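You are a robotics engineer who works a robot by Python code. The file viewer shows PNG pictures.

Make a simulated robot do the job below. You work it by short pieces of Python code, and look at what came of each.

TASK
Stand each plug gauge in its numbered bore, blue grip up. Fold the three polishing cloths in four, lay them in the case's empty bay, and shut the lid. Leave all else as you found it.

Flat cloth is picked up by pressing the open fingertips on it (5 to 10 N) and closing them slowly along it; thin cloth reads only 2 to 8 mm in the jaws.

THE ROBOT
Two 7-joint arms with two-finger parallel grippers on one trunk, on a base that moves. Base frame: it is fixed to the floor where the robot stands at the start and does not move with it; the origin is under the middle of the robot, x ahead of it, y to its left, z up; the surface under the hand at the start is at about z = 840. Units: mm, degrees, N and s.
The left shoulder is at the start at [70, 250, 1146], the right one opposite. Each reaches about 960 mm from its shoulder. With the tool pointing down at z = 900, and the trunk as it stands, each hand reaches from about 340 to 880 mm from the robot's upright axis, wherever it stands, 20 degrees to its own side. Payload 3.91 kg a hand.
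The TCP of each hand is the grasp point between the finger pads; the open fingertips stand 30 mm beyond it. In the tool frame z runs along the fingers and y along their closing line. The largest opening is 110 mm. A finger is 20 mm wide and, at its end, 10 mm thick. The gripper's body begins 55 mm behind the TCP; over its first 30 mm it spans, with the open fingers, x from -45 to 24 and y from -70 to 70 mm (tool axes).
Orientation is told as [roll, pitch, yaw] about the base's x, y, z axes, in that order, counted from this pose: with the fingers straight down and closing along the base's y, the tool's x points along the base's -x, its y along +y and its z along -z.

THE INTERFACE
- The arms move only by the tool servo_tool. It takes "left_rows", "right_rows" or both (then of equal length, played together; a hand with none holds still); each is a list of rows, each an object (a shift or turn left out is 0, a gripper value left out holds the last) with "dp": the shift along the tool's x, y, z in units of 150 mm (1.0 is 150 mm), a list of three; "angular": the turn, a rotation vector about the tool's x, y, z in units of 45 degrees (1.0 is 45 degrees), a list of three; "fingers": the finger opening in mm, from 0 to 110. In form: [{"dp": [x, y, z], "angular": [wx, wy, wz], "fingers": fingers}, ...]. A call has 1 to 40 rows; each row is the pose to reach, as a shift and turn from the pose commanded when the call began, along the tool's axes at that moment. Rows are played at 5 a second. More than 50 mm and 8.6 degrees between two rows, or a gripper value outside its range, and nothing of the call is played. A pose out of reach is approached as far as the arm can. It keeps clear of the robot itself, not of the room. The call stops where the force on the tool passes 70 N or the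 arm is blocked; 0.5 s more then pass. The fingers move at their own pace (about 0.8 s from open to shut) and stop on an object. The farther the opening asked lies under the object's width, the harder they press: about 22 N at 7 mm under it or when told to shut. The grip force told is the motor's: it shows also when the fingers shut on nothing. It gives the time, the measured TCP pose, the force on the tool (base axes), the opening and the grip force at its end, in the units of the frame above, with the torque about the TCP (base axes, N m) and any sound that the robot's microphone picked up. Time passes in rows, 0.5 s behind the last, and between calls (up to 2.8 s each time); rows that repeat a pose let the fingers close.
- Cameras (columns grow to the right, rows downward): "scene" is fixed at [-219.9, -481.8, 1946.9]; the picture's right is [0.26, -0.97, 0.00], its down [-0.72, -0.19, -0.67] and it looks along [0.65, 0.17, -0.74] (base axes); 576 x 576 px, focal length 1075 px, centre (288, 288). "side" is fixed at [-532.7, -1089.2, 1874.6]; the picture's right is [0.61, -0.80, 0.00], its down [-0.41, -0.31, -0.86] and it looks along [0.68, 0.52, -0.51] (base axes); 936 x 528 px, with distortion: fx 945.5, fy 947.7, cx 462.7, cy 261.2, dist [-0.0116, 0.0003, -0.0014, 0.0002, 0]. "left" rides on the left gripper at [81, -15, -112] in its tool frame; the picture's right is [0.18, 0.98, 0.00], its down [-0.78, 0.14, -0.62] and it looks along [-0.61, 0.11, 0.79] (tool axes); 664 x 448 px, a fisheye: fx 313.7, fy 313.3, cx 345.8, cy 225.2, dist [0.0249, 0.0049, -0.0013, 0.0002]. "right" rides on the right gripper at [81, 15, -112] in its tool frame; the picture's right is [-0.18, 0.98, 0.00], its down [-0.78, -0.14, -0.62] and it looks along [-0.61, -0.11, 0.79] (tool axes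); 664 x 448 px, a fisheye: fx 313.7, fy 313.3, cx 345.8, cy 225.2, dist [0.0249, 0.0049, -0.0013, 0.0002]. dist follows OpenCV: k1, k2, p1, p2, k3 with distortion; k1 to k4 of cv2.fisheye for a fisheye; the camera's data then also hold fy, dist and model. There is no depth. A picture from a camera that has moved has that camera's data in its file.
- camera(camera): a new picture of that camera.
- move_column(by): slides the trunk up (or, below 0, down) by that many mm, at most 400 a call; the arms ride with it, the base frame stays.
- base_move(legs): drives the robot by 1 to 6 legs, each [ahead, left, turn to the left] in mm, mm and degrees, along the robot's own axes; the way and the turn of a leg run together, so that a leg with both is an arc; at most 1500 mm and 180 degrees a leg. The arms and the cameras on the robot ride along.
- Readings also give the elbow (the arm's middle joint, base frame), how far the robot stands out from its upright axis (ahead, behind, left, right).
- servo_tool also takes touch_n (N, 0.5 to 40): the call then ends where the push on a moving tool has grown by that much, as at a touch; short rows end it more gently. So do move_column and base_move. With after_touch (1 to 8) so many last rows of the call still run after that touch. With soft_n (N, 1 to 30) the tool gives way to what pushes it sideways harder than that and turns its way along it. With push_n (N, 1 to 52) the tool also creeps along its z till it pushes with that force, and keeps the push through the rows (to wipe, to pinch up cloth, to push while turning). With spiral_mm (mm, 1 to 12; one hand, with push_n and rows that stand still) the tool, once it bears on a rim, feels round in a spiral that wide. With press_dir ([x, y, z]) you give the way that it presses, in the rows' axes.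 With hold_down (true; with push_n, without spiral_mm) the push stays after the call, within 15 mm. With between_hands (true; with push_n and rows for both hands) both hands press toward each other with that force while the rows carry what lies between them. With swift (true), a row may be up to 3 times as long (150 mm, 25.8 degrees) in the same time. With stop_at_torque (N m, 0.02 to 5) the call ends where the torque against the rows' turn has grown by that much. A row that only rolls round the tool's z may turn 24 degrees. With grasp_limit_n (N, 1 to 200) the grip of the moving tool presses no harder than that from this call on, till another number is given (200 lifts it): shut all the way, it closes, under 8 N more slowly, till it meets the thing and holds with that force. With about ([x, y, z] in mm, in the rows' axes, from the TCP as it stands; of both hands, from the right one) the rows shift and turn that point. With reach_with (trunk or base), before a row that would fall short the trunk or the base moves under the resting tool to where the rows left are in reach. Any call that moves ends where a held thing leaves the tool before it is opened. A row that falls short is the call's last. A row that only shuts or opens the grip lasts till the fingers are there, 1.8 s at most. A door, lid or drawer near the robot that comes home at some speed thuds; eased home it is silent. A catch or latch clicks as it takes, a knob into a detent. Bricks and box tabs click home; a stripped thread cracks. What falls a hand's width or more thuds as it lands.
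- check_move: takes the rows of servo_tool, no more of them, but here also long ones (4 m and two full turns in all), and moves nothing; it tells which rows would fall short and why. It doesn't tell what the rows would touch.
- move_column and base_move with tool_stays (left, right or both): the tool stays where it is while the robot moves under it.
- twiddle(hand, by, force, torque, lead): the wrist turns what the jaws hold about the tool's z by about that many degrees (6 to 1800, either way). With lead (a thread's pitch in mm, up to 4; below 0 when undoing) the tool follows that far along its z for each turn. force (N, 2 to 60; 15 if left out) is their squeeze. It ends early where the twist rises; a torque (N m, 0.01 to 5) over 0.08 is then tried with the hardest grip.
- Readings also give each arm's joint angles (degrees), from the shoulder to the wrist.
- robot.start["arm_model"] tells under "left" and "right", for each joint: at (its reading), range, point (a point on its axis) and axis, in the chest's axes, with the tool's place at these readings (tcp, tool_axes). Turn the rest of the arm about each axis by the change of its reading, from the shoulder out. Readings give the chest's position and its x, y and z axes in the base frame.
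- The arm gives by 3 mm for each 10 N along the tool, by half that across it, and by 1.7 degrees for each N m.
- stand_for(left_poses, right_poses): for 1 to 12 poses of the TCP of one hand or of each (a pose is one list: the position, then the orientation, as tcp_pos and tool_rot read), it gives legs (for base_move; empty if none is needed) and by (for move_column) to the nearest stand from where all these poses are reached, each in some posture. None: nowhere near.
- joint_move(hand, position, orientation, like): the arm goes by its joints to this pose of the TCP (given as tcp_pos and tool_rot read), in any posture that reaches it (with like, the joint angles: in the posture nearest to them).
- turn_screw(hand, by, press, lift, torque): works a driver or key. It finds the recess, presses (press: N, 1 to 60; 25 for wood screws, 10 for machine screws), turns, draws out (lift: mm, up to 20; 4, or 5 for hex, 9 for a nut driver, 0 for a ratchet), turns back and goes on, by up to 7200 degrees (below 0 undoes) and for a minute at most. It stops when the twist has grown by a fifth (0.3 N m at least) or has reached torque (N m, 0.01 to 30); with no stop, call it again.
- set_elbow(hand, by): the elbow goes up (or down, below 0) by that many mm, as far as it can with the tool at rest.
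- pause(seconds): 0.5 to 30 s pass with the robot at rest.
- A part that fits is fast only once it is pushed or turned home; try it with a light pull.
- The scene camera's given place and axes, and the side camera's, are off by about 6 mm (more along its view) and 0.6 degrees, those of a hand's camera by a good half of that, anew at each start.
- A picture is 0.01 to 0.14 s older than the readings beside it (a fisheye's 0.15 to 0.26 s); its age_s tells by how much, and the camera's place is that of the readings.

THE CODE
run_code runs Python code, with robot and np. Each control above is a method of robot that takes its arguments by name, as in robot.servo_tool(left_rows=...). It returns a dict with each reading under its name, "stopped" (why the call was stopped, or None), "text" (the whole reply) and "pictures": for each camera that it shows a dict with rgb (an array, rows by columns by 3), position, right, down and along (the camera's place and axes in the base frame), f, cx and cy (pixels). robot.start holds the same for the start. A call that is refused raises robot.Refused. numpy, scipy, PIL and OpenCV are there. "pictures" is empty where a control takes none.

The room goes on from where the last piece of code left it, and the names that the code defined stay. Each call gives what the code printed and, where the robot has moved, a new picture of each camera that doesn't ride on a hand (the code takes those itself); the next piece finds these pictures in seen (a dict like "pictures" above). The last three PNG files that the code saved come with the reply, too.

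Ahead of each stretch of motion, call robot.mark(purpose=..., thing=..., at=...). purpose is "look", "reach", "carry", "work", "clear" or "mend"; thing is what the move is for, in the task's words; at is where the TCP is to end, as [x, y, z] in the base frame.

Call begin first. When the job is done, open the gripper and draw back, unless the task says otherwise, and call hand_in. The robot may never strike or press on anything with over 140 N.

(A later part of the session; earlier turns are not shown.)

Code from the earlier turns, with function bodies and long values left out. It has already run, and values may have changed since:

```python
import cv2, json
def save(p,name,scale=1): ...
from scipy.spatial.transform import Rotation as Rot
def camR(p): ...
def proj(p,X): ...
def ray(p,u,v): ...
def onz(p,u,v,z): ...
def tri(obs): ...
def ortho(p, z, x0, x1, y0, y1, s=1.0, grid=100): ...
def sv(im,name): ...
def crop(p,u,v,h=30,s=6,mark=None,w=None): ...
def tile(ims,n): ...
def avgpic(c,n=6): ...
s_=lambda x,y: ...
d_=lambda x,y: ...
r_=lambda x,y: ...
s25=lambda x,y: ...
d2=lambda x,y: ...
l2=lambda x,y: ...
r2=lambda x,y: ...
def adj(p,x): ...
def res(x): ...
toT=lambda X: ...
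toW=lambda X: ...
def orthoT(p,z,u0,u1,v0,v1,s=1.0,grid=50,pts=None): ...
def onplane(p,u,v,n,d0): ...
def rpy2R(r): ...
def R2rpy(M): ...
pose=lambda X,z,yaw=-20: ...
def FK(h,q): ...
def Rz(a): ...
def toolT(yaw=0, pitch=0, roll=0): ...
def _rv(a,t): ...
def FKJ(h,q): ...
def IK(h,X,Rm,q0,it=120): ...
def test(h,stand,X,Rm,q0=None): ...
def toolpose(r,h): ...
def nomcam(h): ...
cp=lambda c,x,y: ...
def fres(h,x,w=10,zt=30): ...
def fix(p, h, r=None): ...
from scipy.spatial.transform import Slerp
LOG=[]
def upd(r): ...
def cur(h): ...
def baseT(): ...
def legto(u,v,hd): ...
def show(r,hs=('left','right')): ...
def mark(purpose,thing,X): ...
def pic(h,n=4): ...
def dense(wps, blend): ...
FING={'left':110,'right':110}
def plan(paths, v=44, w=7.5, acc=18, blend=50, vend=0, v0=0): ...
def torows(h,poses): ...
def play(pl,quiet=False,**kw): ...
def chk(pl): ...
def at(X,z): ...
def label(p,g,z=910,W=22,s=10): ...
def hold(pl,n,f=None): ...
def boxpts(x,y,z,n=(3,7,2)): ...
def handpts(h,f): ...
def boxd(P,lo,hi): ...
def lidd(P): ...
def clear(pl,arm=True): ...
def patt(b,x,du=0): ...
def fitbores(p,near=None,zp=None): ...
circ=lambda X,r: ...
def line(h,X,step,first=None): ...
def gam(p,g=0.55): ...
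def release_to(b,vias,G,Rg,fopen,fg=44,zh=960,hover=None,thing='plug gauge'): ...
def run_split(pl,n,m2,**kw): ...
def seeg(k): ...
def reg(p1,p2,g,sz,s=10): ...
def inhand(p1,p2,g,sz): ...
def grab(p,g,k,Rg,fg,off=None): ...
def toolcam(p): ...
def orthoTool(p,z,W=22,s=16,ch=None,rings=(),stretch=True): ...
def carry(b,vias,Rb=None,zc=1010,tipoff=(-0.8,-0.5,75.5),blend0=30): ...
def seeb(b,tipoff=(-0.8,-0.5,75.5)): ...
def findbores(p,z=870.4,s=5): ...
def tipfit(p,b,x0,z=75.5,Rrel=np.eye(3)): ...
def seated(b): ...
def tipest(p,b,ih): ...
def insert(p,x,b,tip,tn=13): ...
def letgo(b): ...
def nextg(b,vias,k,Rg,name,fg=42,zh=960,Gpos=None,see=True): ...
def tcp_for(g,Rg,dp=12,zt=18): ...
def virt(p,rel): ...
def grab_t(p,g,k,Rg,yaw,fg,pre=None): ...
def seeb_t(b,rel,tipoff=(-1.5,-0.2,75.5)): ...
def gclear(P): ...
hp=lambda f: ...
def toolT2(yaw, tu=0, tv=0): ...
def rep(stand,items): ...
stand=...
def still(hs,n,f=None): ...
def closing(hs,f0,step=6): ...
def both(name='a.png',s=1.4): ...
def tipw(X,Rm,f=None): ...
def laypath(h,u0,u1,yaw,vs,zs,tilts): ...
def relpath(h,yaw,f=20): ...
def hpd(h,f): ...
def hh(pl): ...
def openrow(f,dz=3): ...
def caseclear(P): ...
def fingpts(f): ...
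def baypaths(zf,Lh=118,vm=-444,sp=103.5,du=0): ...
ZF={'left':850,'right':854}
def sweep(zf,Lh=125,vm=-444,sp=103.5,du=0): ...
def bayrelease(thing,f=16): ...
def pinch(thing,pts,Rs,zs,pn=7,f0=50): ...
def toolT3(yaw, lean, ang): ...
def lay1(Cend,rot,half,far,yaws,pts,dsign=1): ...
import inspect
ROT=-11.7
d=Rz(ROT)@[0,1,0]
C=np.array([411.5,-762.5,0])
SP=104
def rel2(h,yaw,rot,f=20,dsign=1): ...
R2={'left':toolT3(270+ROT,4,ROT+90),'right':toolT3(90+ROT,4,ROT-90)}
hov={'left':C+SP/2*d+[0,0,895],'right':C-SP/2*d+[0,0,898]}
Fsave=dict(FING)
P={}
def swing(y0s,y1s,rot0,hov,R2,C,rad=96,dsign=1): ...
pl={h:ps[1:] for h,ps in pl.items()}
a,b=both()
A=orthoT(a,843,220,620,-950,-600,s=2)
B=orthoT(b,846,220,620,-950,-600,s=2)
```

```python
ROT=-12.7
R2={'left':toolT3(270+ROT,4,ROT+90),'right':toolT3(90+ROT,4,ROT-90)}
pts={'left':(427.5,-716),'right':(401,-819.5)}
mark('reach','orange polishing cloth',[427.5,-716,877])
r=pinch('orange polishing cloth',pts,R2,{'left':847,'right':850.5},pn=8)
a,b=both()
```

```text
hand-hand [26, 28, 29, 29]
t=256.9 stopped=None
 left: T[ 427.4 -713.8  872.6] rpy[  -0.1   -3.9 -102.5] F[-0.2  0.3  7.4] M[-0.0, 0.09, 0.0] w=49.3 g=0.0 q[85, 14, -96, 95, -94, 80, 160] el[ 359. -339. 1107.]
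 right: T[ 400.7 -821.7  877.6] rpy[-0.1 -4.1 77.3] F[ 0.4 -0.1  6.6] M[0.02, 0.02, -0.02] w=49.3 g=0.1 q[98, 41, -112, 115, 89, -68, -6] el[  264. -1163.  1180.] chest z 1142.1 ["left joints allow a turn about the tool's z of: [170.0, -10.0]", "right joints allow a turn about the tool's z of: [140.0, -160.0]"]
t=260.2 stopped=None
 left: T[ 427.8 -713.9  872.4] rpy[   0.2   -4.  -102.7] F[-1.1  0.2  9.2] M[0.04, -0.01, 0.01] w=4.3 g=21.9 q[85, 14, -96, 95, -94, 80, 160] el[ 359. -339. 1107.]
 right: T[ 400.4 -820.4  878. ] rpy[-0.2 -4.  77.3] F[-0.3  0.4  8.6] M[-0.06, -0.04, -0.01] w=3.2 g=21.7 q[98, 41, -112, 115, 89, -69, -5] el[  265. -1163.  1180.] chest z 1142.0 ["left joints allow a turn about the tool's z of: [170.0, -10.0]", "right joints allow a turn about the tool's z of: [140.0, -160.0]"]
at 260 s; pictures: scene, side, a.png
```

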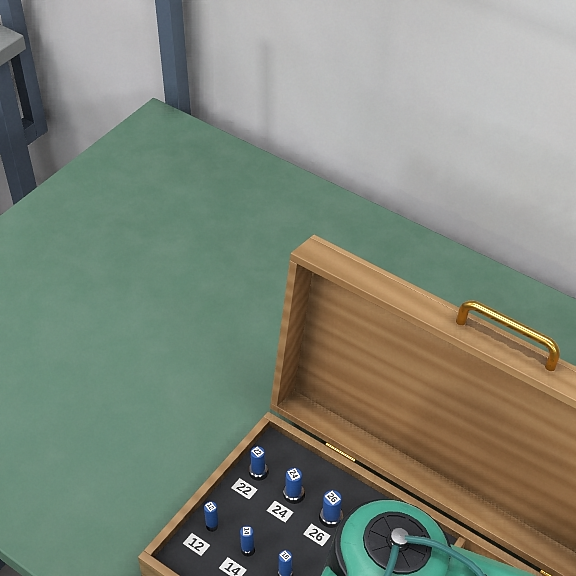

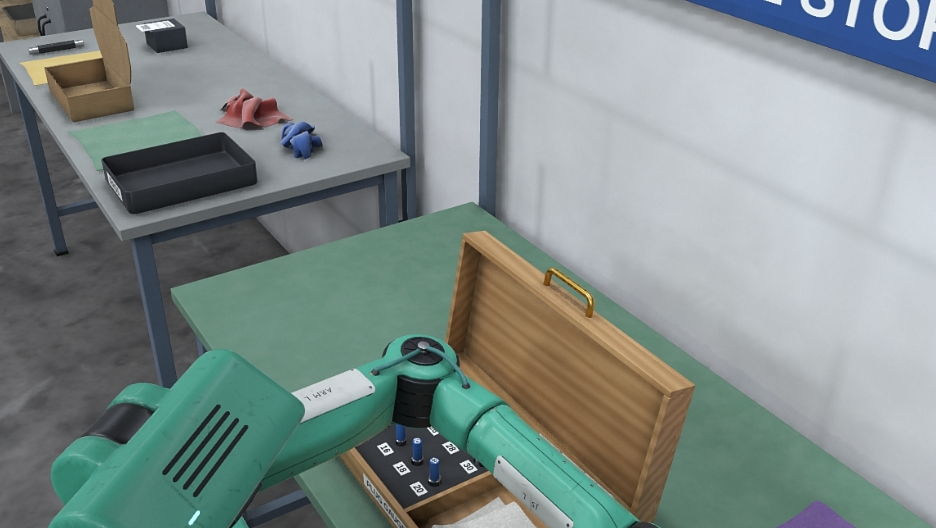

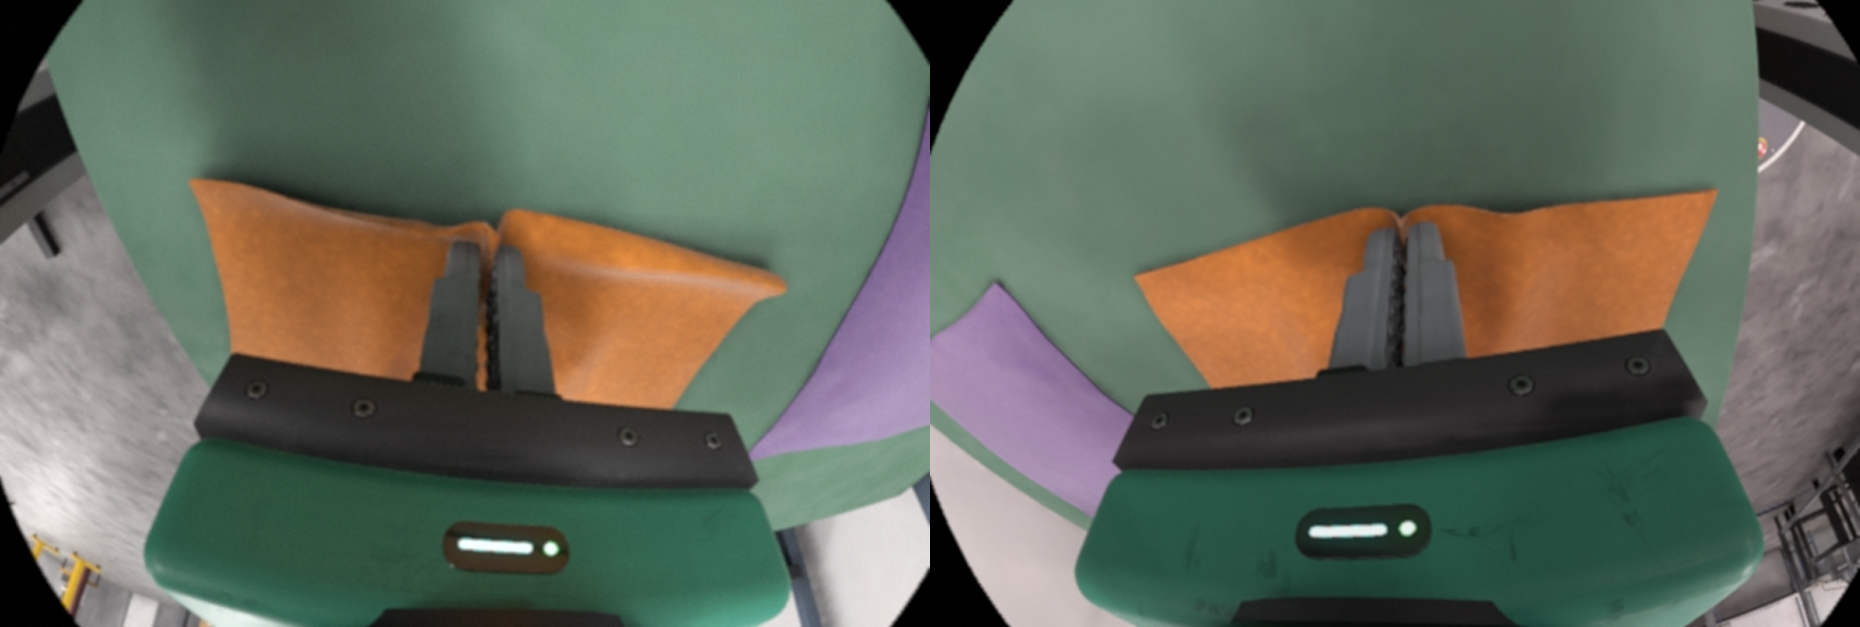

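```python
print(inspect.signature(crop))
za=cv2.resize(a['rgb'][100:260,260:440],None,fx=5,fy=5,interpolation=cv2.INTER_CUBIC)
zb=cv2.resize(b['rgb'][100:260,250:430],None,fx=5,fy=5,interpolation=cv2.INTER_CUBIC)
sv(tile([za,zb],2),'z.png')
for t in LOG[-40:]:
    pass
print(len(LOG))
```

```text
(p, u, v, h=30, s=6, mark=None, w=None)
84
at 260 s; pictures: z.png
```

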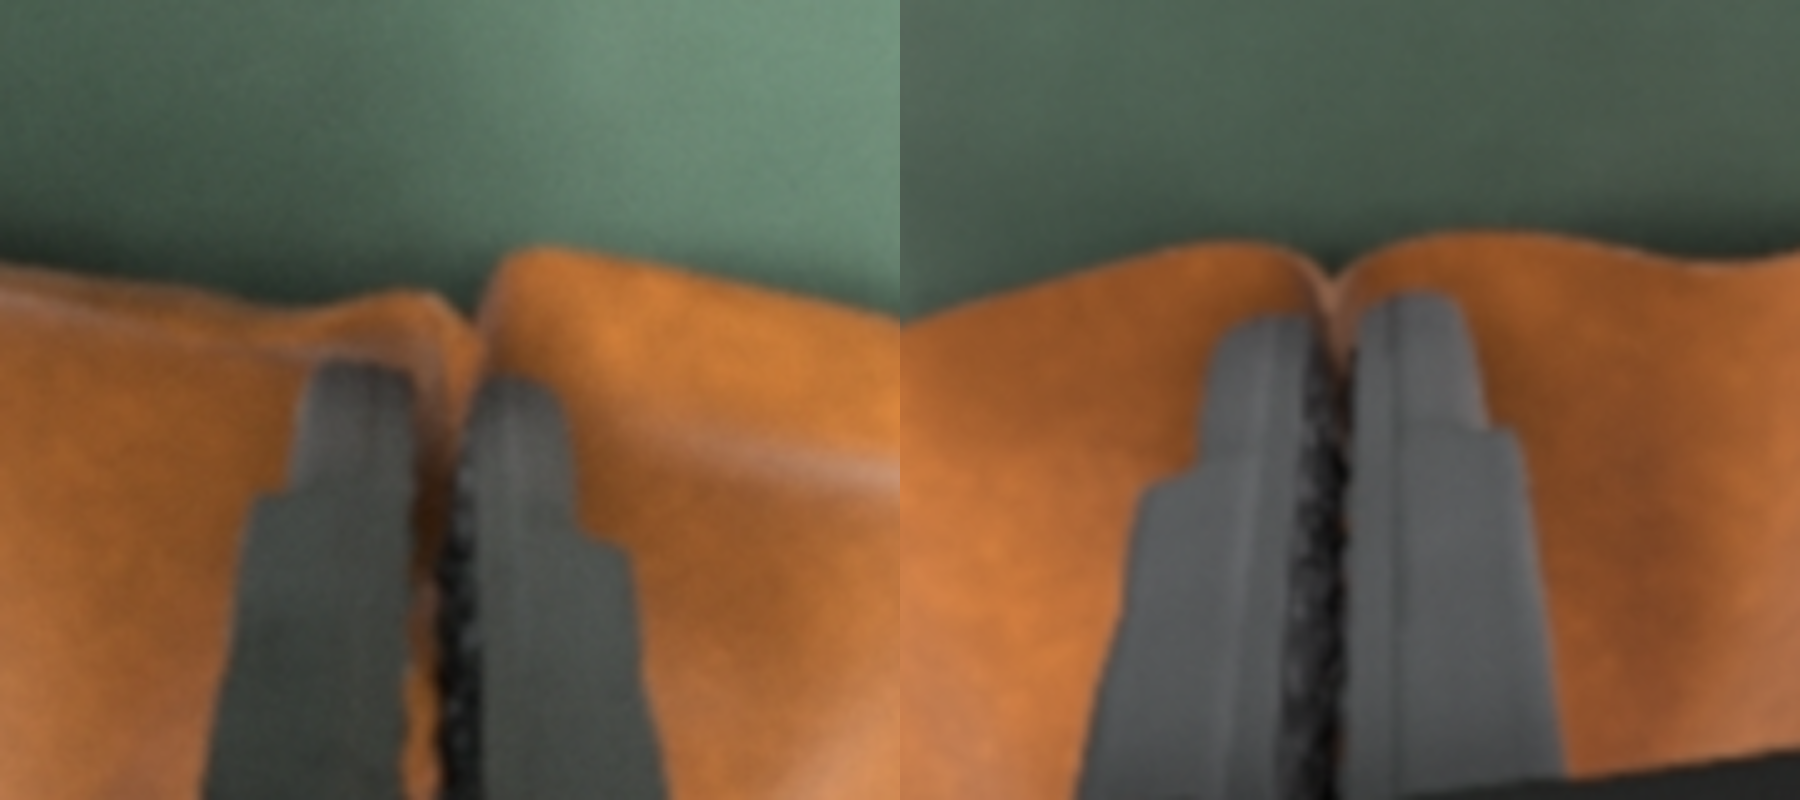

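```python
def tipof(h):
    t,Rm=cur(h); return t+30*Rm[:,2]
P={h:[tipw(tipof(h)+[0,0,190],cur(h)[1],0)] for h in ('left','right')}
pl=plan(P,v=30,acc=10)
clear(pl); hh(pl)
mark('work','orange polishing cloth',pl['left'][-1][0])
r=play(pl)
a,b=both()
```

```text
clearance hand/arm/joint margin {'left': (131, 140, 13), 'right': (262, 290, 29)}
hand-hand [28, 28, 28, 28, 28, 28, 28, 28, 28, 28]
t=262.8 stopped=None
 left: T[ 428.2 -713.5 1058.8] rpy[   0.1   -4.1 -102.6] F[-0.3 -1.3  0.1] M[-0.07, -0.02, 0.02] w=3.6 g=22.2 q[99, 14, -84, 94, -80, 93, 160] el[ 355. -338. 1203.]
 right: T[ 401.1 -821.3 1064.7] rpy[-0.1 -4.  77.4] F[0.1 1.3 0.3] M[0.07, -0.04, -0.03] w=2.5 g=22.1 q[113, 42, -100, 113, 108, -84, -9] el[  237. -1169.  1262.] chest z 1142.6 ["left joints allow a turn about the tool's z of: [170.0, -10.0]", "right joints allow a turn about the tool's z of: [140.0, -160.0]"]
at 263 s; pictures: scene, side, a.png
```

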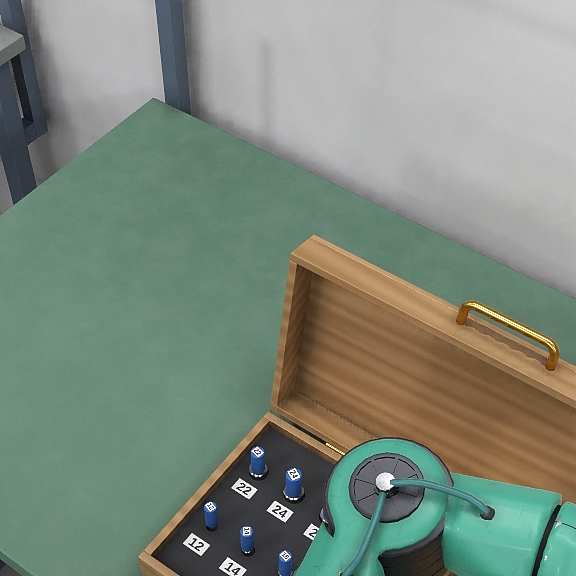

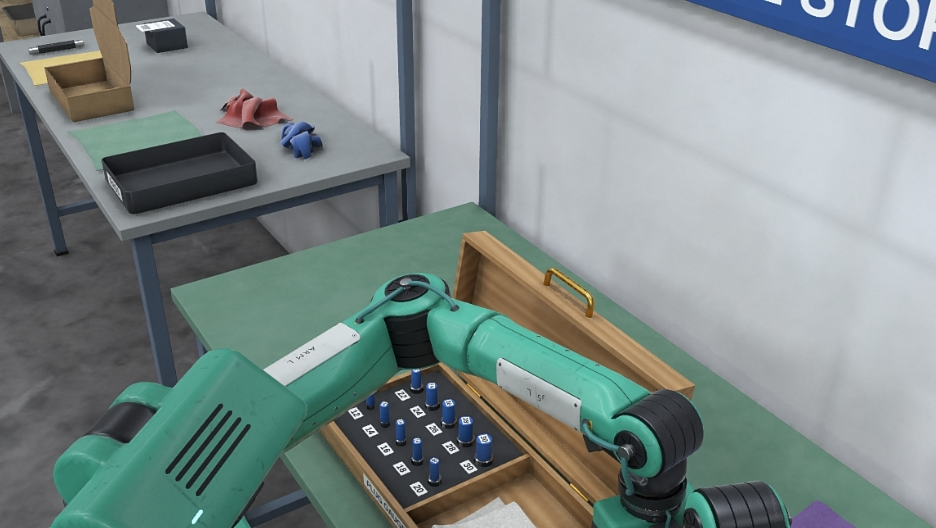

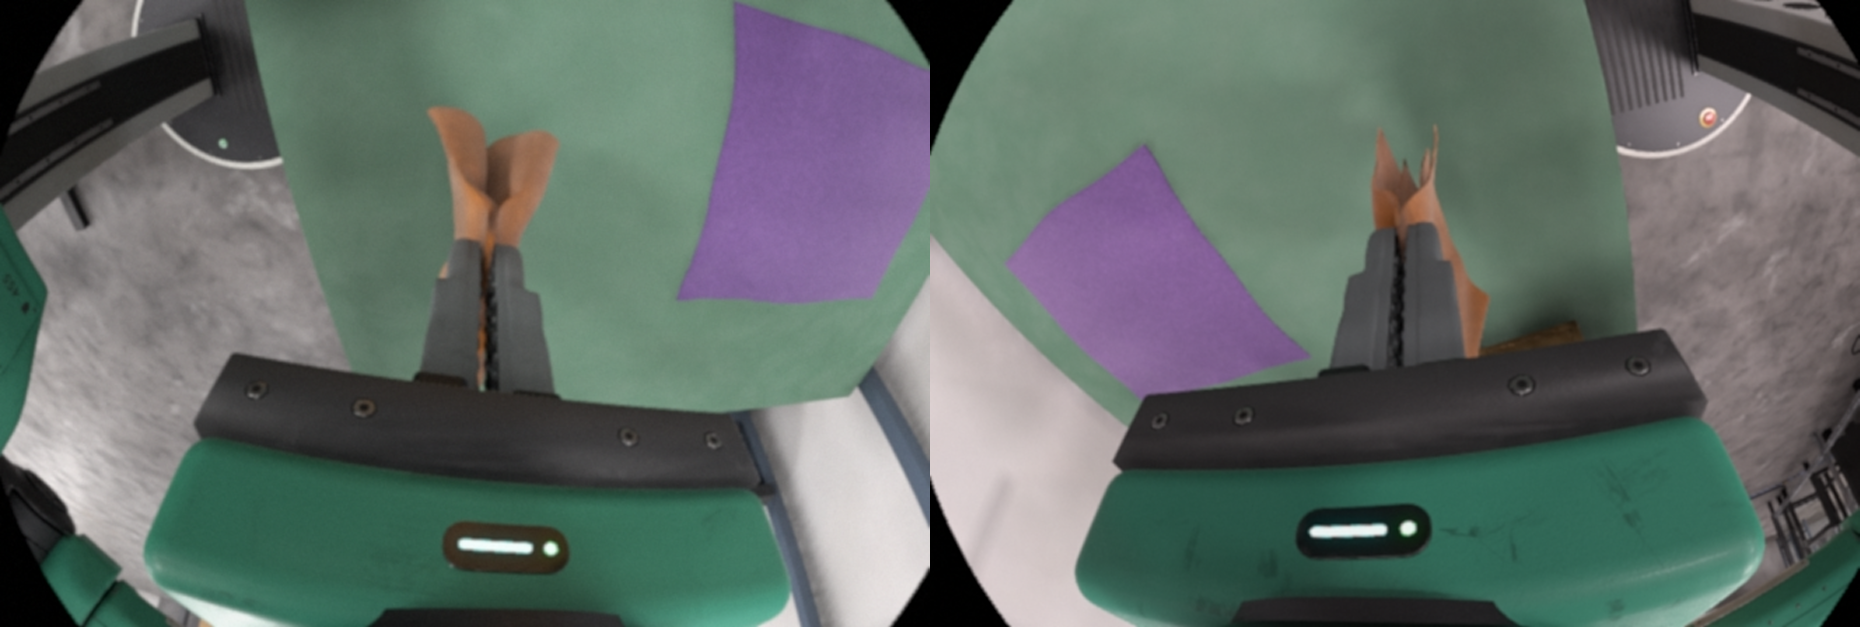

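```python
za=cv2.resize(a['rgb'][60:260,270:450],None,fx=5,fy=5,interpolation=cv2.INTER_CUBIC)
zb=cv2.resize(b['rgb'][60:260,260:440],None,fx=5,fy=5,interpolation=cv2.INTER_CUBIC)
sv(tile([za,zb],2),'z.png')
```

```text
at 263 s; pictures: z.png
```

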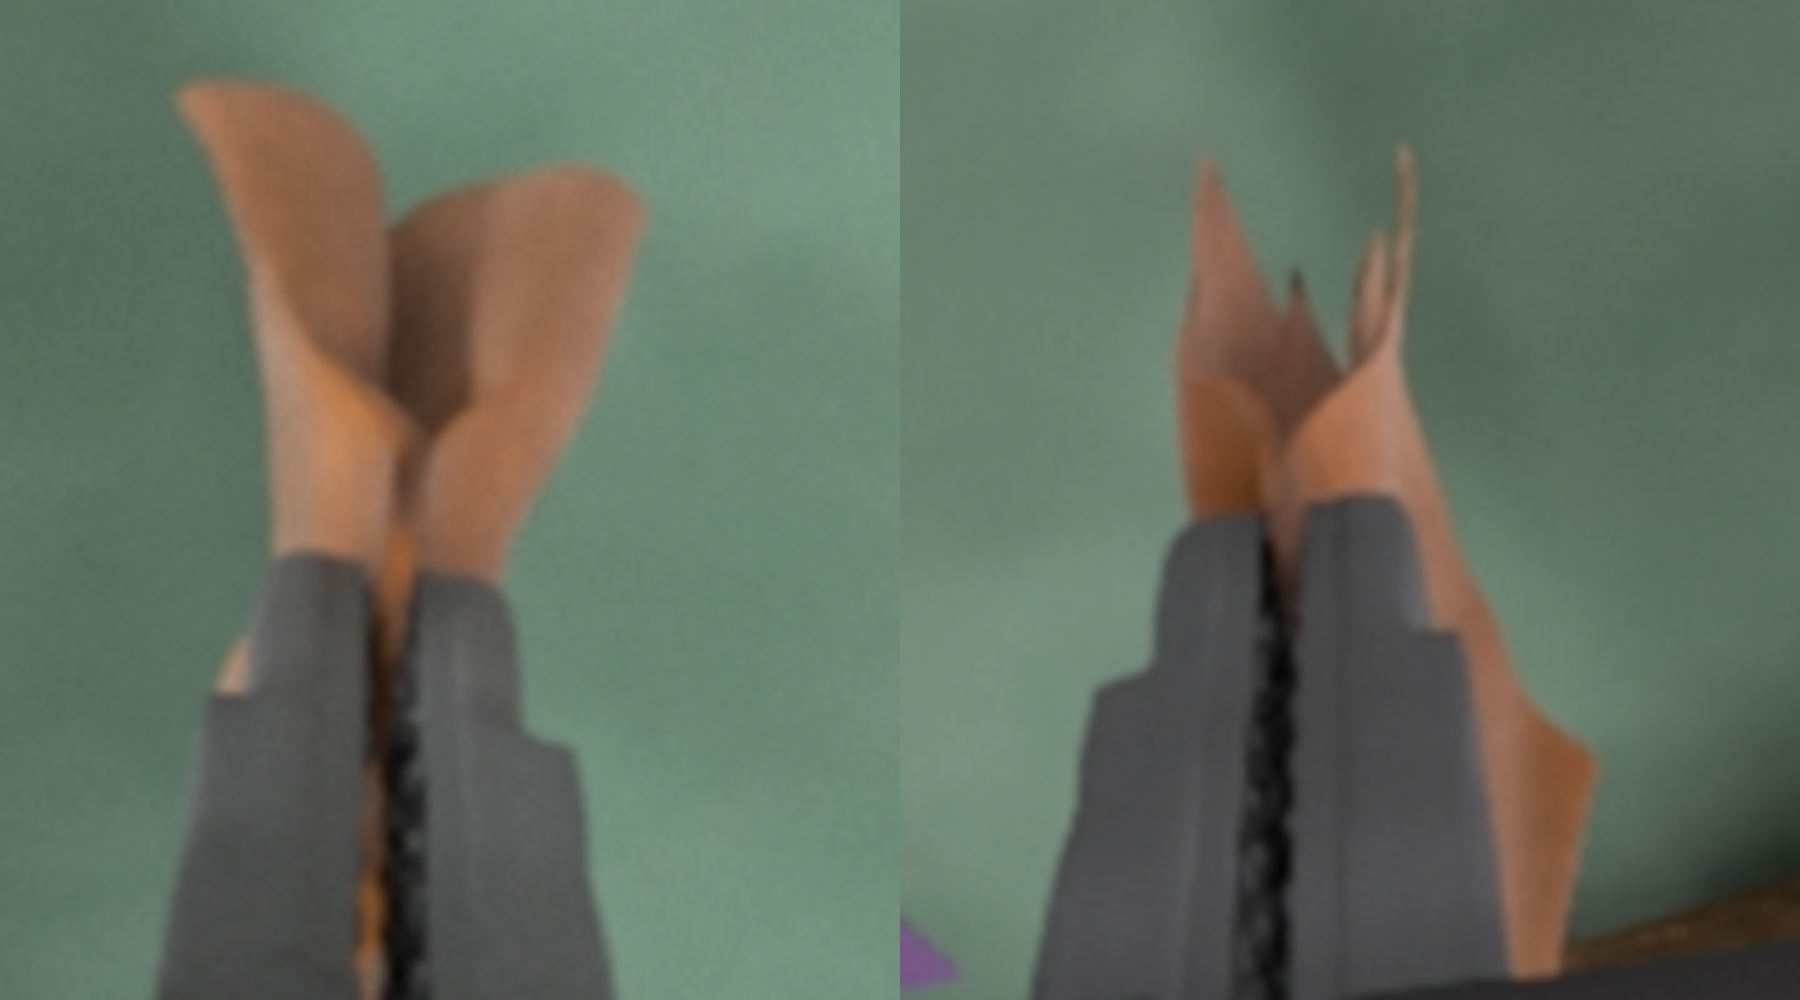

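```python
def px(x,y,x0,y0,s=5): return x0+x/s-0.4,y0+y/s-0.4
d=Rz(ROT)@[0,1,0]; e=Rz(ROT)@[1,0,0]; tr=tipof('right'); tl=tipof('left'); print(tl,tr)
for nm,(x,y) in {'outerA':(305,155),'innerA':(395,265),'innerB':(478,230),'outerB':(505,145),'foldB':(700,765)}.items():
    u_,v_=px(x,y,260,60)
    print(nm,[np.round([(X-tr)@d,(X-tr)@e,X[2]-tr[2]]) .tolist() for X in [toT(onz(b,u_,v_,tr[2]-L_)) for L_ in (110,125,140,155)]])
for nm,(x,y) in {'foldB':(175,92),'foldA':(645,210)}.items():
    u_,v_=px(x,y,270,60)
    print(nm,[np.round([(X-tl)@d,(X-tl)@e,X[2]-tl[2]]) .tolist() for X in [toT(onz(a,u_,v_,tl[2]-L_)) for L_ in (110,125,140,155)]])
X,er=tri([(a,*px(175,92,270,60)),(b,*px(700,765,260,60))]); X=toT(X); print(X,er,(X-tl)@d,(X-tl)@e,X[2]-tl[2])
```

```text
[ 427.8 -715.6 1028.9] [ 401.6 -819.2 1034.8]
outerA [[-13.0, 14.0, -110.0], [-8.0, 15.0, -125.0], [-4.0, 17.0, -140.0], [1.0, 19.0, -155.0]]
innerA [[9.0, 3.0, -110.0], [14.0, 4.0, -125.0], [20.0, 5.0, -140.0], [26.0, 7.0, -155.0]]
innerB [[5.0, -11.0, -110.0], [10.0, -11.0, -125.0], [16.0, -11.0, -140.0], [22.0, -10.0, -155.0]]
outerB [[-9.0, -18.0, -110.0], [-4.0, -18.0, -125.0], [1.0, -18.0, -140.0], [5.0, -18.0, -155.0]]
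foldB [[125.0, -39.0, -110.0], [138.0, -40.0, -125.0], [151.0, -41.0, -140.0], [164.0, -43.0, -155.0]]
foldB [[24.0, -39.0, -110.0], [20.0, -40.0, -125.0], [15.0, -41.0, -140.0], [11.0, -43.0, -155.0]]
foldA [[18.0, 38.0, -110.0], [14.0, 42.0, -125.0], [9.0, 45.0, -140.0], [4.0, 48.0, -155.0]]
[ 393.7 -683.7  918.3] [1.7, 1.7] 23.617216087730476 -40.32193094420725 -110.55839829513206
at 263 s; pictures: none, as the robot has not moved
```

```python
ZF2={h:z+5 for h,z in ZF.items()}
bp=baypaths(ZF2,du=-8,sp=105.5,vm=-443)
P={}
for h,s,yaw in (('left',1,270),('right',-1,90)):
    t0=tipof(h); t1=bp[h][0][0]+30*bp[h][0][1][:,2]; dz=ZF[h]-850
    m1=t0+(t1-t0)*0.3; m1[2]=1062+dz; m1[0]=t0[0]+(t1[0]-t0[0])*0.25
    m2=t0+(t1-t0)*0.9; m2[2]=1062+dz; m2[0]=t0[0]+(t1[0]-t0[0])*0.75
    R1=Slerp([0,1],Rot.from_matrix([cur(h)[1],bp[h][0][1]]))([0.27,0.8]).as_matrix()
    P[h]=[tipw(m1,R1[0],0),tipw(m2,R1[1],0)]+bp[h][:2]
pl=plan(P,v=28,acc=9,blend=30)
clear(pl); hh(pl); r=chk(pl)
print([round(np.linalg.norm((x[0]+30*x[1][:,2]-y[0]-30*y[1][:,2])[:2]),1) for x,y in zip(pl['left'],pl['right'])])
print([np.round(x[0]+30*x[1][:,2]).tolist() for x in pl['right']])
```

```text
clearance hand/arm/joint margin {'left': (36, 107, 14), 'right': (37, 109, 17)}
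hand-hand [30, 30, 29, 29, 29, 29, 28, 28, 28, 28, 28, 28, 27, 28, 28, 28, 28, 28]
18 rows: every row is in reach
[np.float64(106.9), np.float64(106.7), np.float64(106.5), np.float64(106.3), np.float64(106.1), np.float64(106.0), np.float64(105.8), np.float64(105.7), np.float64(105.6), np.float64(105.5), np.float64(105.5), np.float64(105.2), np.float64(104.9), np.float64(105.5), np.float64(105.5), np.float64(105.5), np.float64(105.5), np.float64(105.5)]
[[403.0, -814.0, 1036.0], [406.0, -802.0, 1040.0], [412.0, -782.0, 1047.0], [419.0, -758.0, 1054.0], [426.0, -733.0, 1062.0], [433.0, -708.0, 1065.0], [441.0, -681.0, 1066.0], [448.0, -656.0, 1066.0], [455.0, -630.0, 1066.0], [463.0, -604.0, 1066.0], [470.0, -579.0, 1066.0], [478.0, -552.0, 1066.0], [487.0, -528.0, 1059.0], [498.0, -512.0, 1042.0], [509.0, -500.0, 1020.0], [514.0, -496.0, 1000.0], [515.0, -496.0, 988.0], [515.0, -496.0, 983.0]]
at 263 s; pictures: scene, side
```

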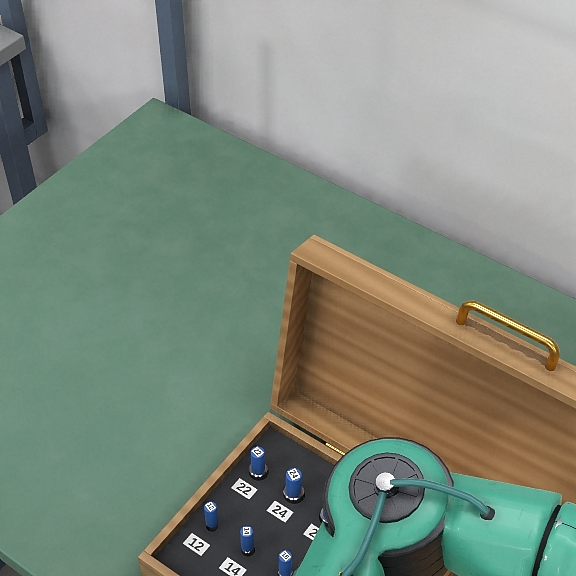

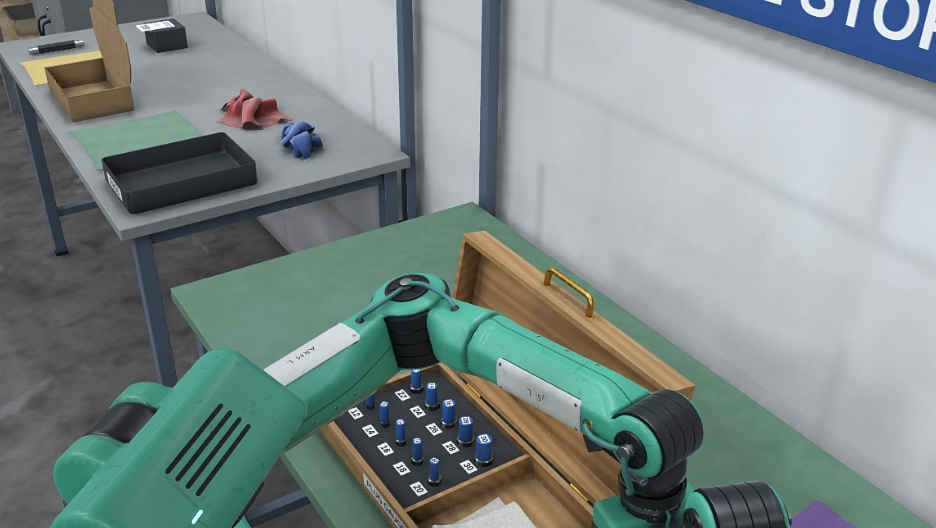

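```python
mark('carry','orange polishing cloth',pl['left'][-1][0])
r=play(pl)
a,b=both()
```

```text
t=268.1 stopped=None
 left: T[ 508.5 -388.4 1008.9] rpy[ 14.2  -3.7 -91.1] F[ 0.1 -0.2  0.3] M[-0.04, 0.04, -0.03] w=3.6 g=21.7 q[93, 55, -86, 106, -96, 84, 142] el[ 217.  -98. 1158.]
 right: T[ 509.1 -498.3 1011.4] rpy[-13.9  -3.8  90.7] F[-0.1  0.5  0.4] M[0.02, 0.04, -0.03] w=2.5 g=21.8 q[106, -5, -103, 73, 97, -74, -13] el[ 340. -861. 1248.] chest z 1142.7 ["left joints allow a turn about the tool's z of: [160.0, -30.0]", "right joints allow a turn about the tool's z of: [140.0, -150.0]"]
at 268 s; pictures: scene, side, a.png
```

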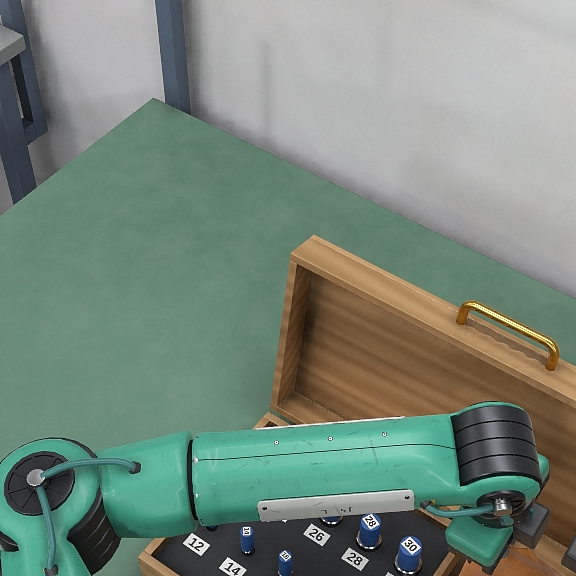

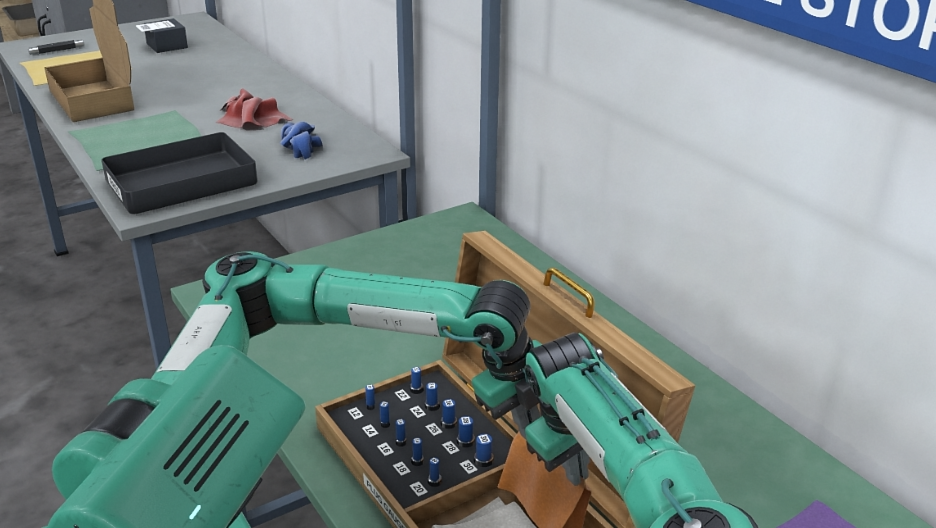

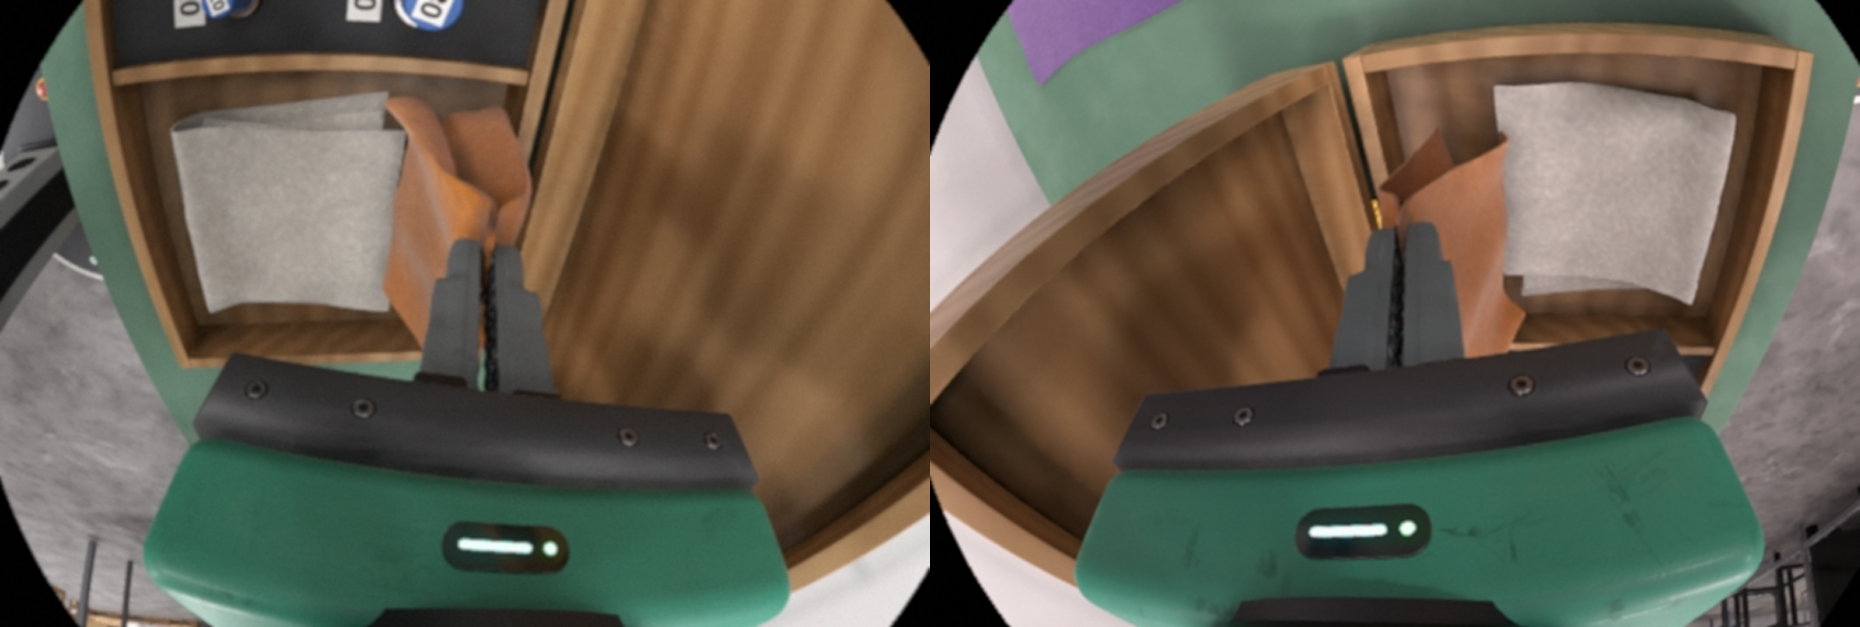

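```python
def sweep(zf,Lh=125,vm=-444,sp=103.5,du=0):
    pts=[(479,Lh-2,14),(447,Lh-12,15),(416,Lh-39,16),(391,42,17),(378,12,17)]
    return {h:[tipw([u+du,vm+s*sp/2,zf[h]+z],toolT2(yaw,-a,4*s),0) for u,z,a in pts] for h,s,yaw in (('left',1,270),('right',-1,90))}
pl=plan(sweep(ZF2,vm=-443,sp=105.5),v=20,acc=9,blend=25)
clear(pl); hh(pl)
print([[round(caseclear(fingpts(F)@Rm.T+X+[6,0,0])) for X,Rm,F in ps] for ps in pl.values()])
mark('carry','orange polishing cloth',pl['left'][-1][0])
r=play(pl)
a,b=both()
```

```text
clearance hand/arm/joint margin {'left': (41, 112, 13), 'right': (40, 112, 18)}
hand-hand [28, 28, 28, 28, 28, 28, 28, 28, 28, 28, 28, 28]
[[101, 101, 99, 94, 86, 75, 62, 50, 41, 32, 22, 19], [101, 101, 99, 95, 86, 75, 63, 50, 40, 35, 23, 20]]
t=271.2 stopped=None
 left: T[ 368.7 -388.7  896. ] rpy[ 16.7  -4.  -91.3] F[0.3 0.5 1.1] M[-0.07, 0.04, -0.03] w=3.4 g=21.7 q[83, 68, -94, 132, -113, 74, 158] el[ 141.  -50. 1121.]
 right: T[ 369.5 -498.   899.6] rpy[-17.2  -3.6  91.1] F[-0.3  0.1  0.8] M[0.01, 0.04, -0.03] w=2.5 g=22.3 q[104, -7, -111, 98, 82, -66, 16] el[ 342. -850. 1231.] chest z 1143.2 ["left joints allow a turn about the tool's z of: [170.0, -10.0]", "right joints allow a turn about the tool's z of: [140.0, -170.0]"]
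at 271 s; pictures: scene, side, a.png
```

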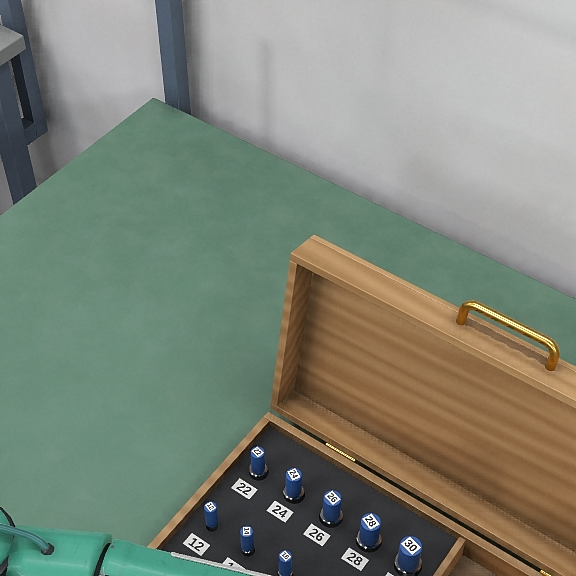

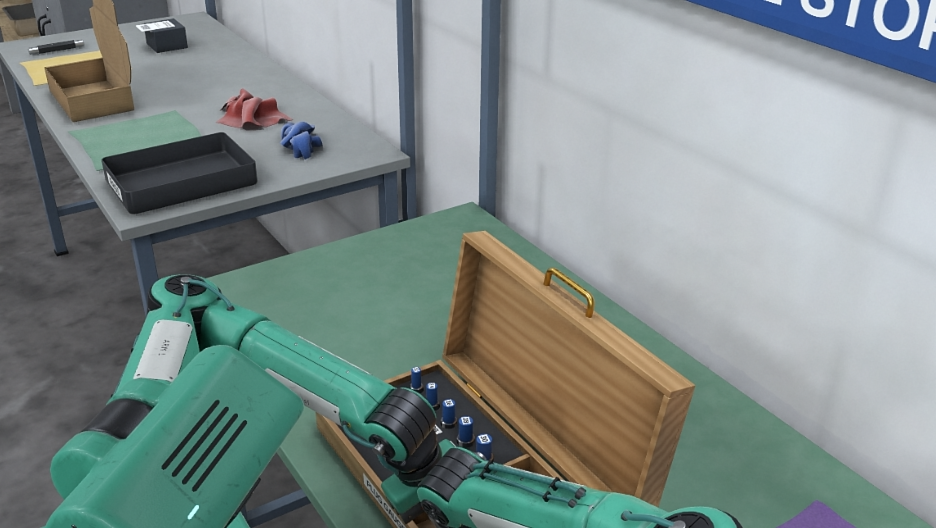

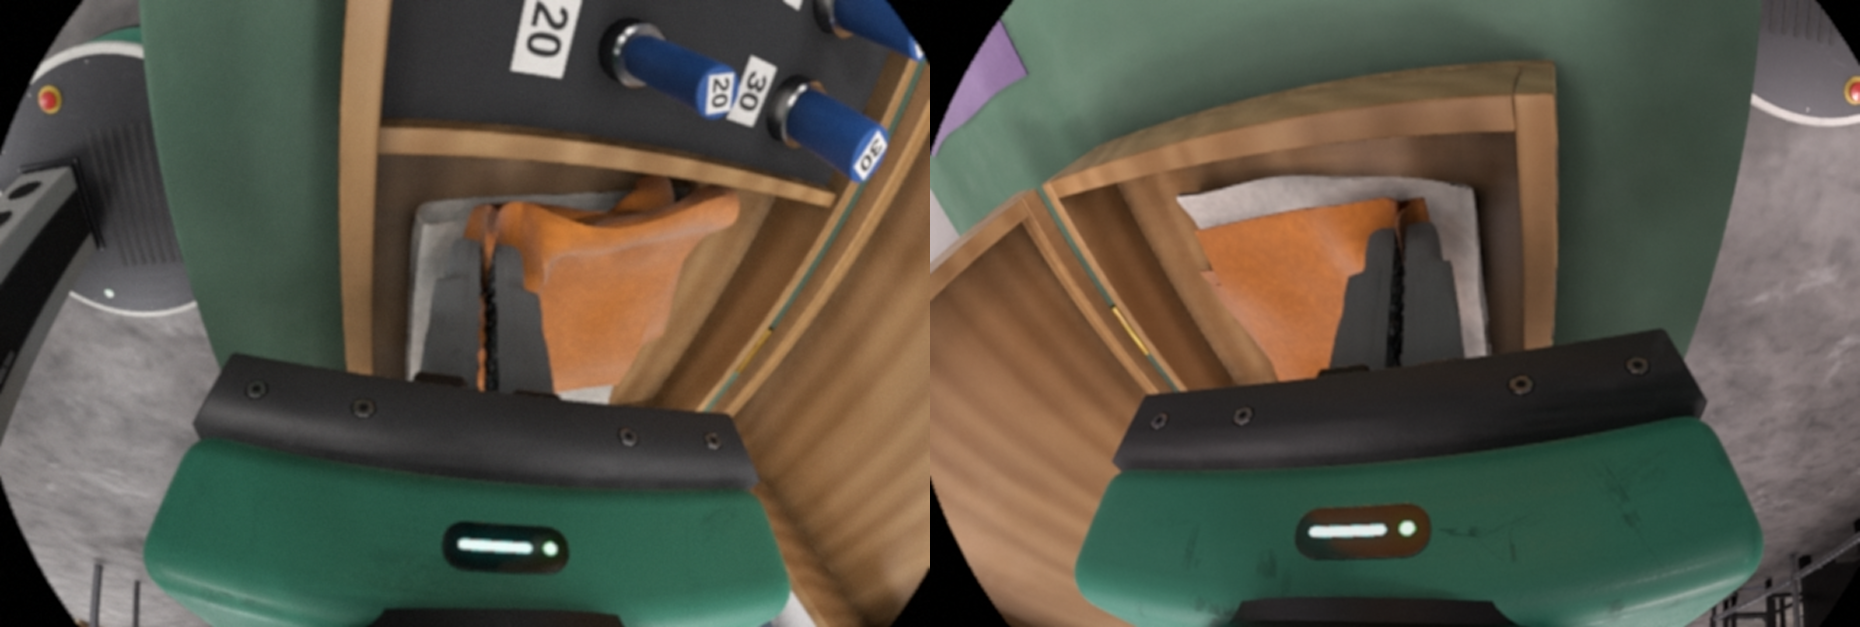

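```python
r=bayrelease('orange polishing cloth')
a,b=both()
A=orthoT(a,860,300,600,-580,-300,s=3); B=orthoT(b,863,300,600,-580,-300,s=3)
sv(tile([A,B],2),'o.png')
```

```text
[[11, 11, 19, 29, 46, 52], [13, 14, 21, 33, 50, 56]]
6 rows: every row is in reach
t=273.2 stopped=None
 left: T[ 370.8 -382.5  965.4] rpy[  4.3  -4.1 -90.1] F[-0.3  0.8  0.7] M[-0.1, -0.02, 0.0] w=15.5 g=0.0 q[90, 66, -88, 126, -90, 86, 151] el[ 156.  -57. 1145.]
 right: T[ 371.9 -504.2  969. ] rpy[-4.  -4.4 90.6] F[-0.4 -0.1  0.4] M[0.01, -0.03, -0.03] w=15.5 g=0.1 q[105, -2, -102, 94, 100, -72, 2] el[ 343. -882. 1242.] chest z 1142.8 ["left joints allow a turn about the tool's z of: [170.0, -20.0]", "right joints allow a turn about the tool's z of: [150.0, -170.0]"]
at 273 s; pictures: scene, side, a.png, o.png
```

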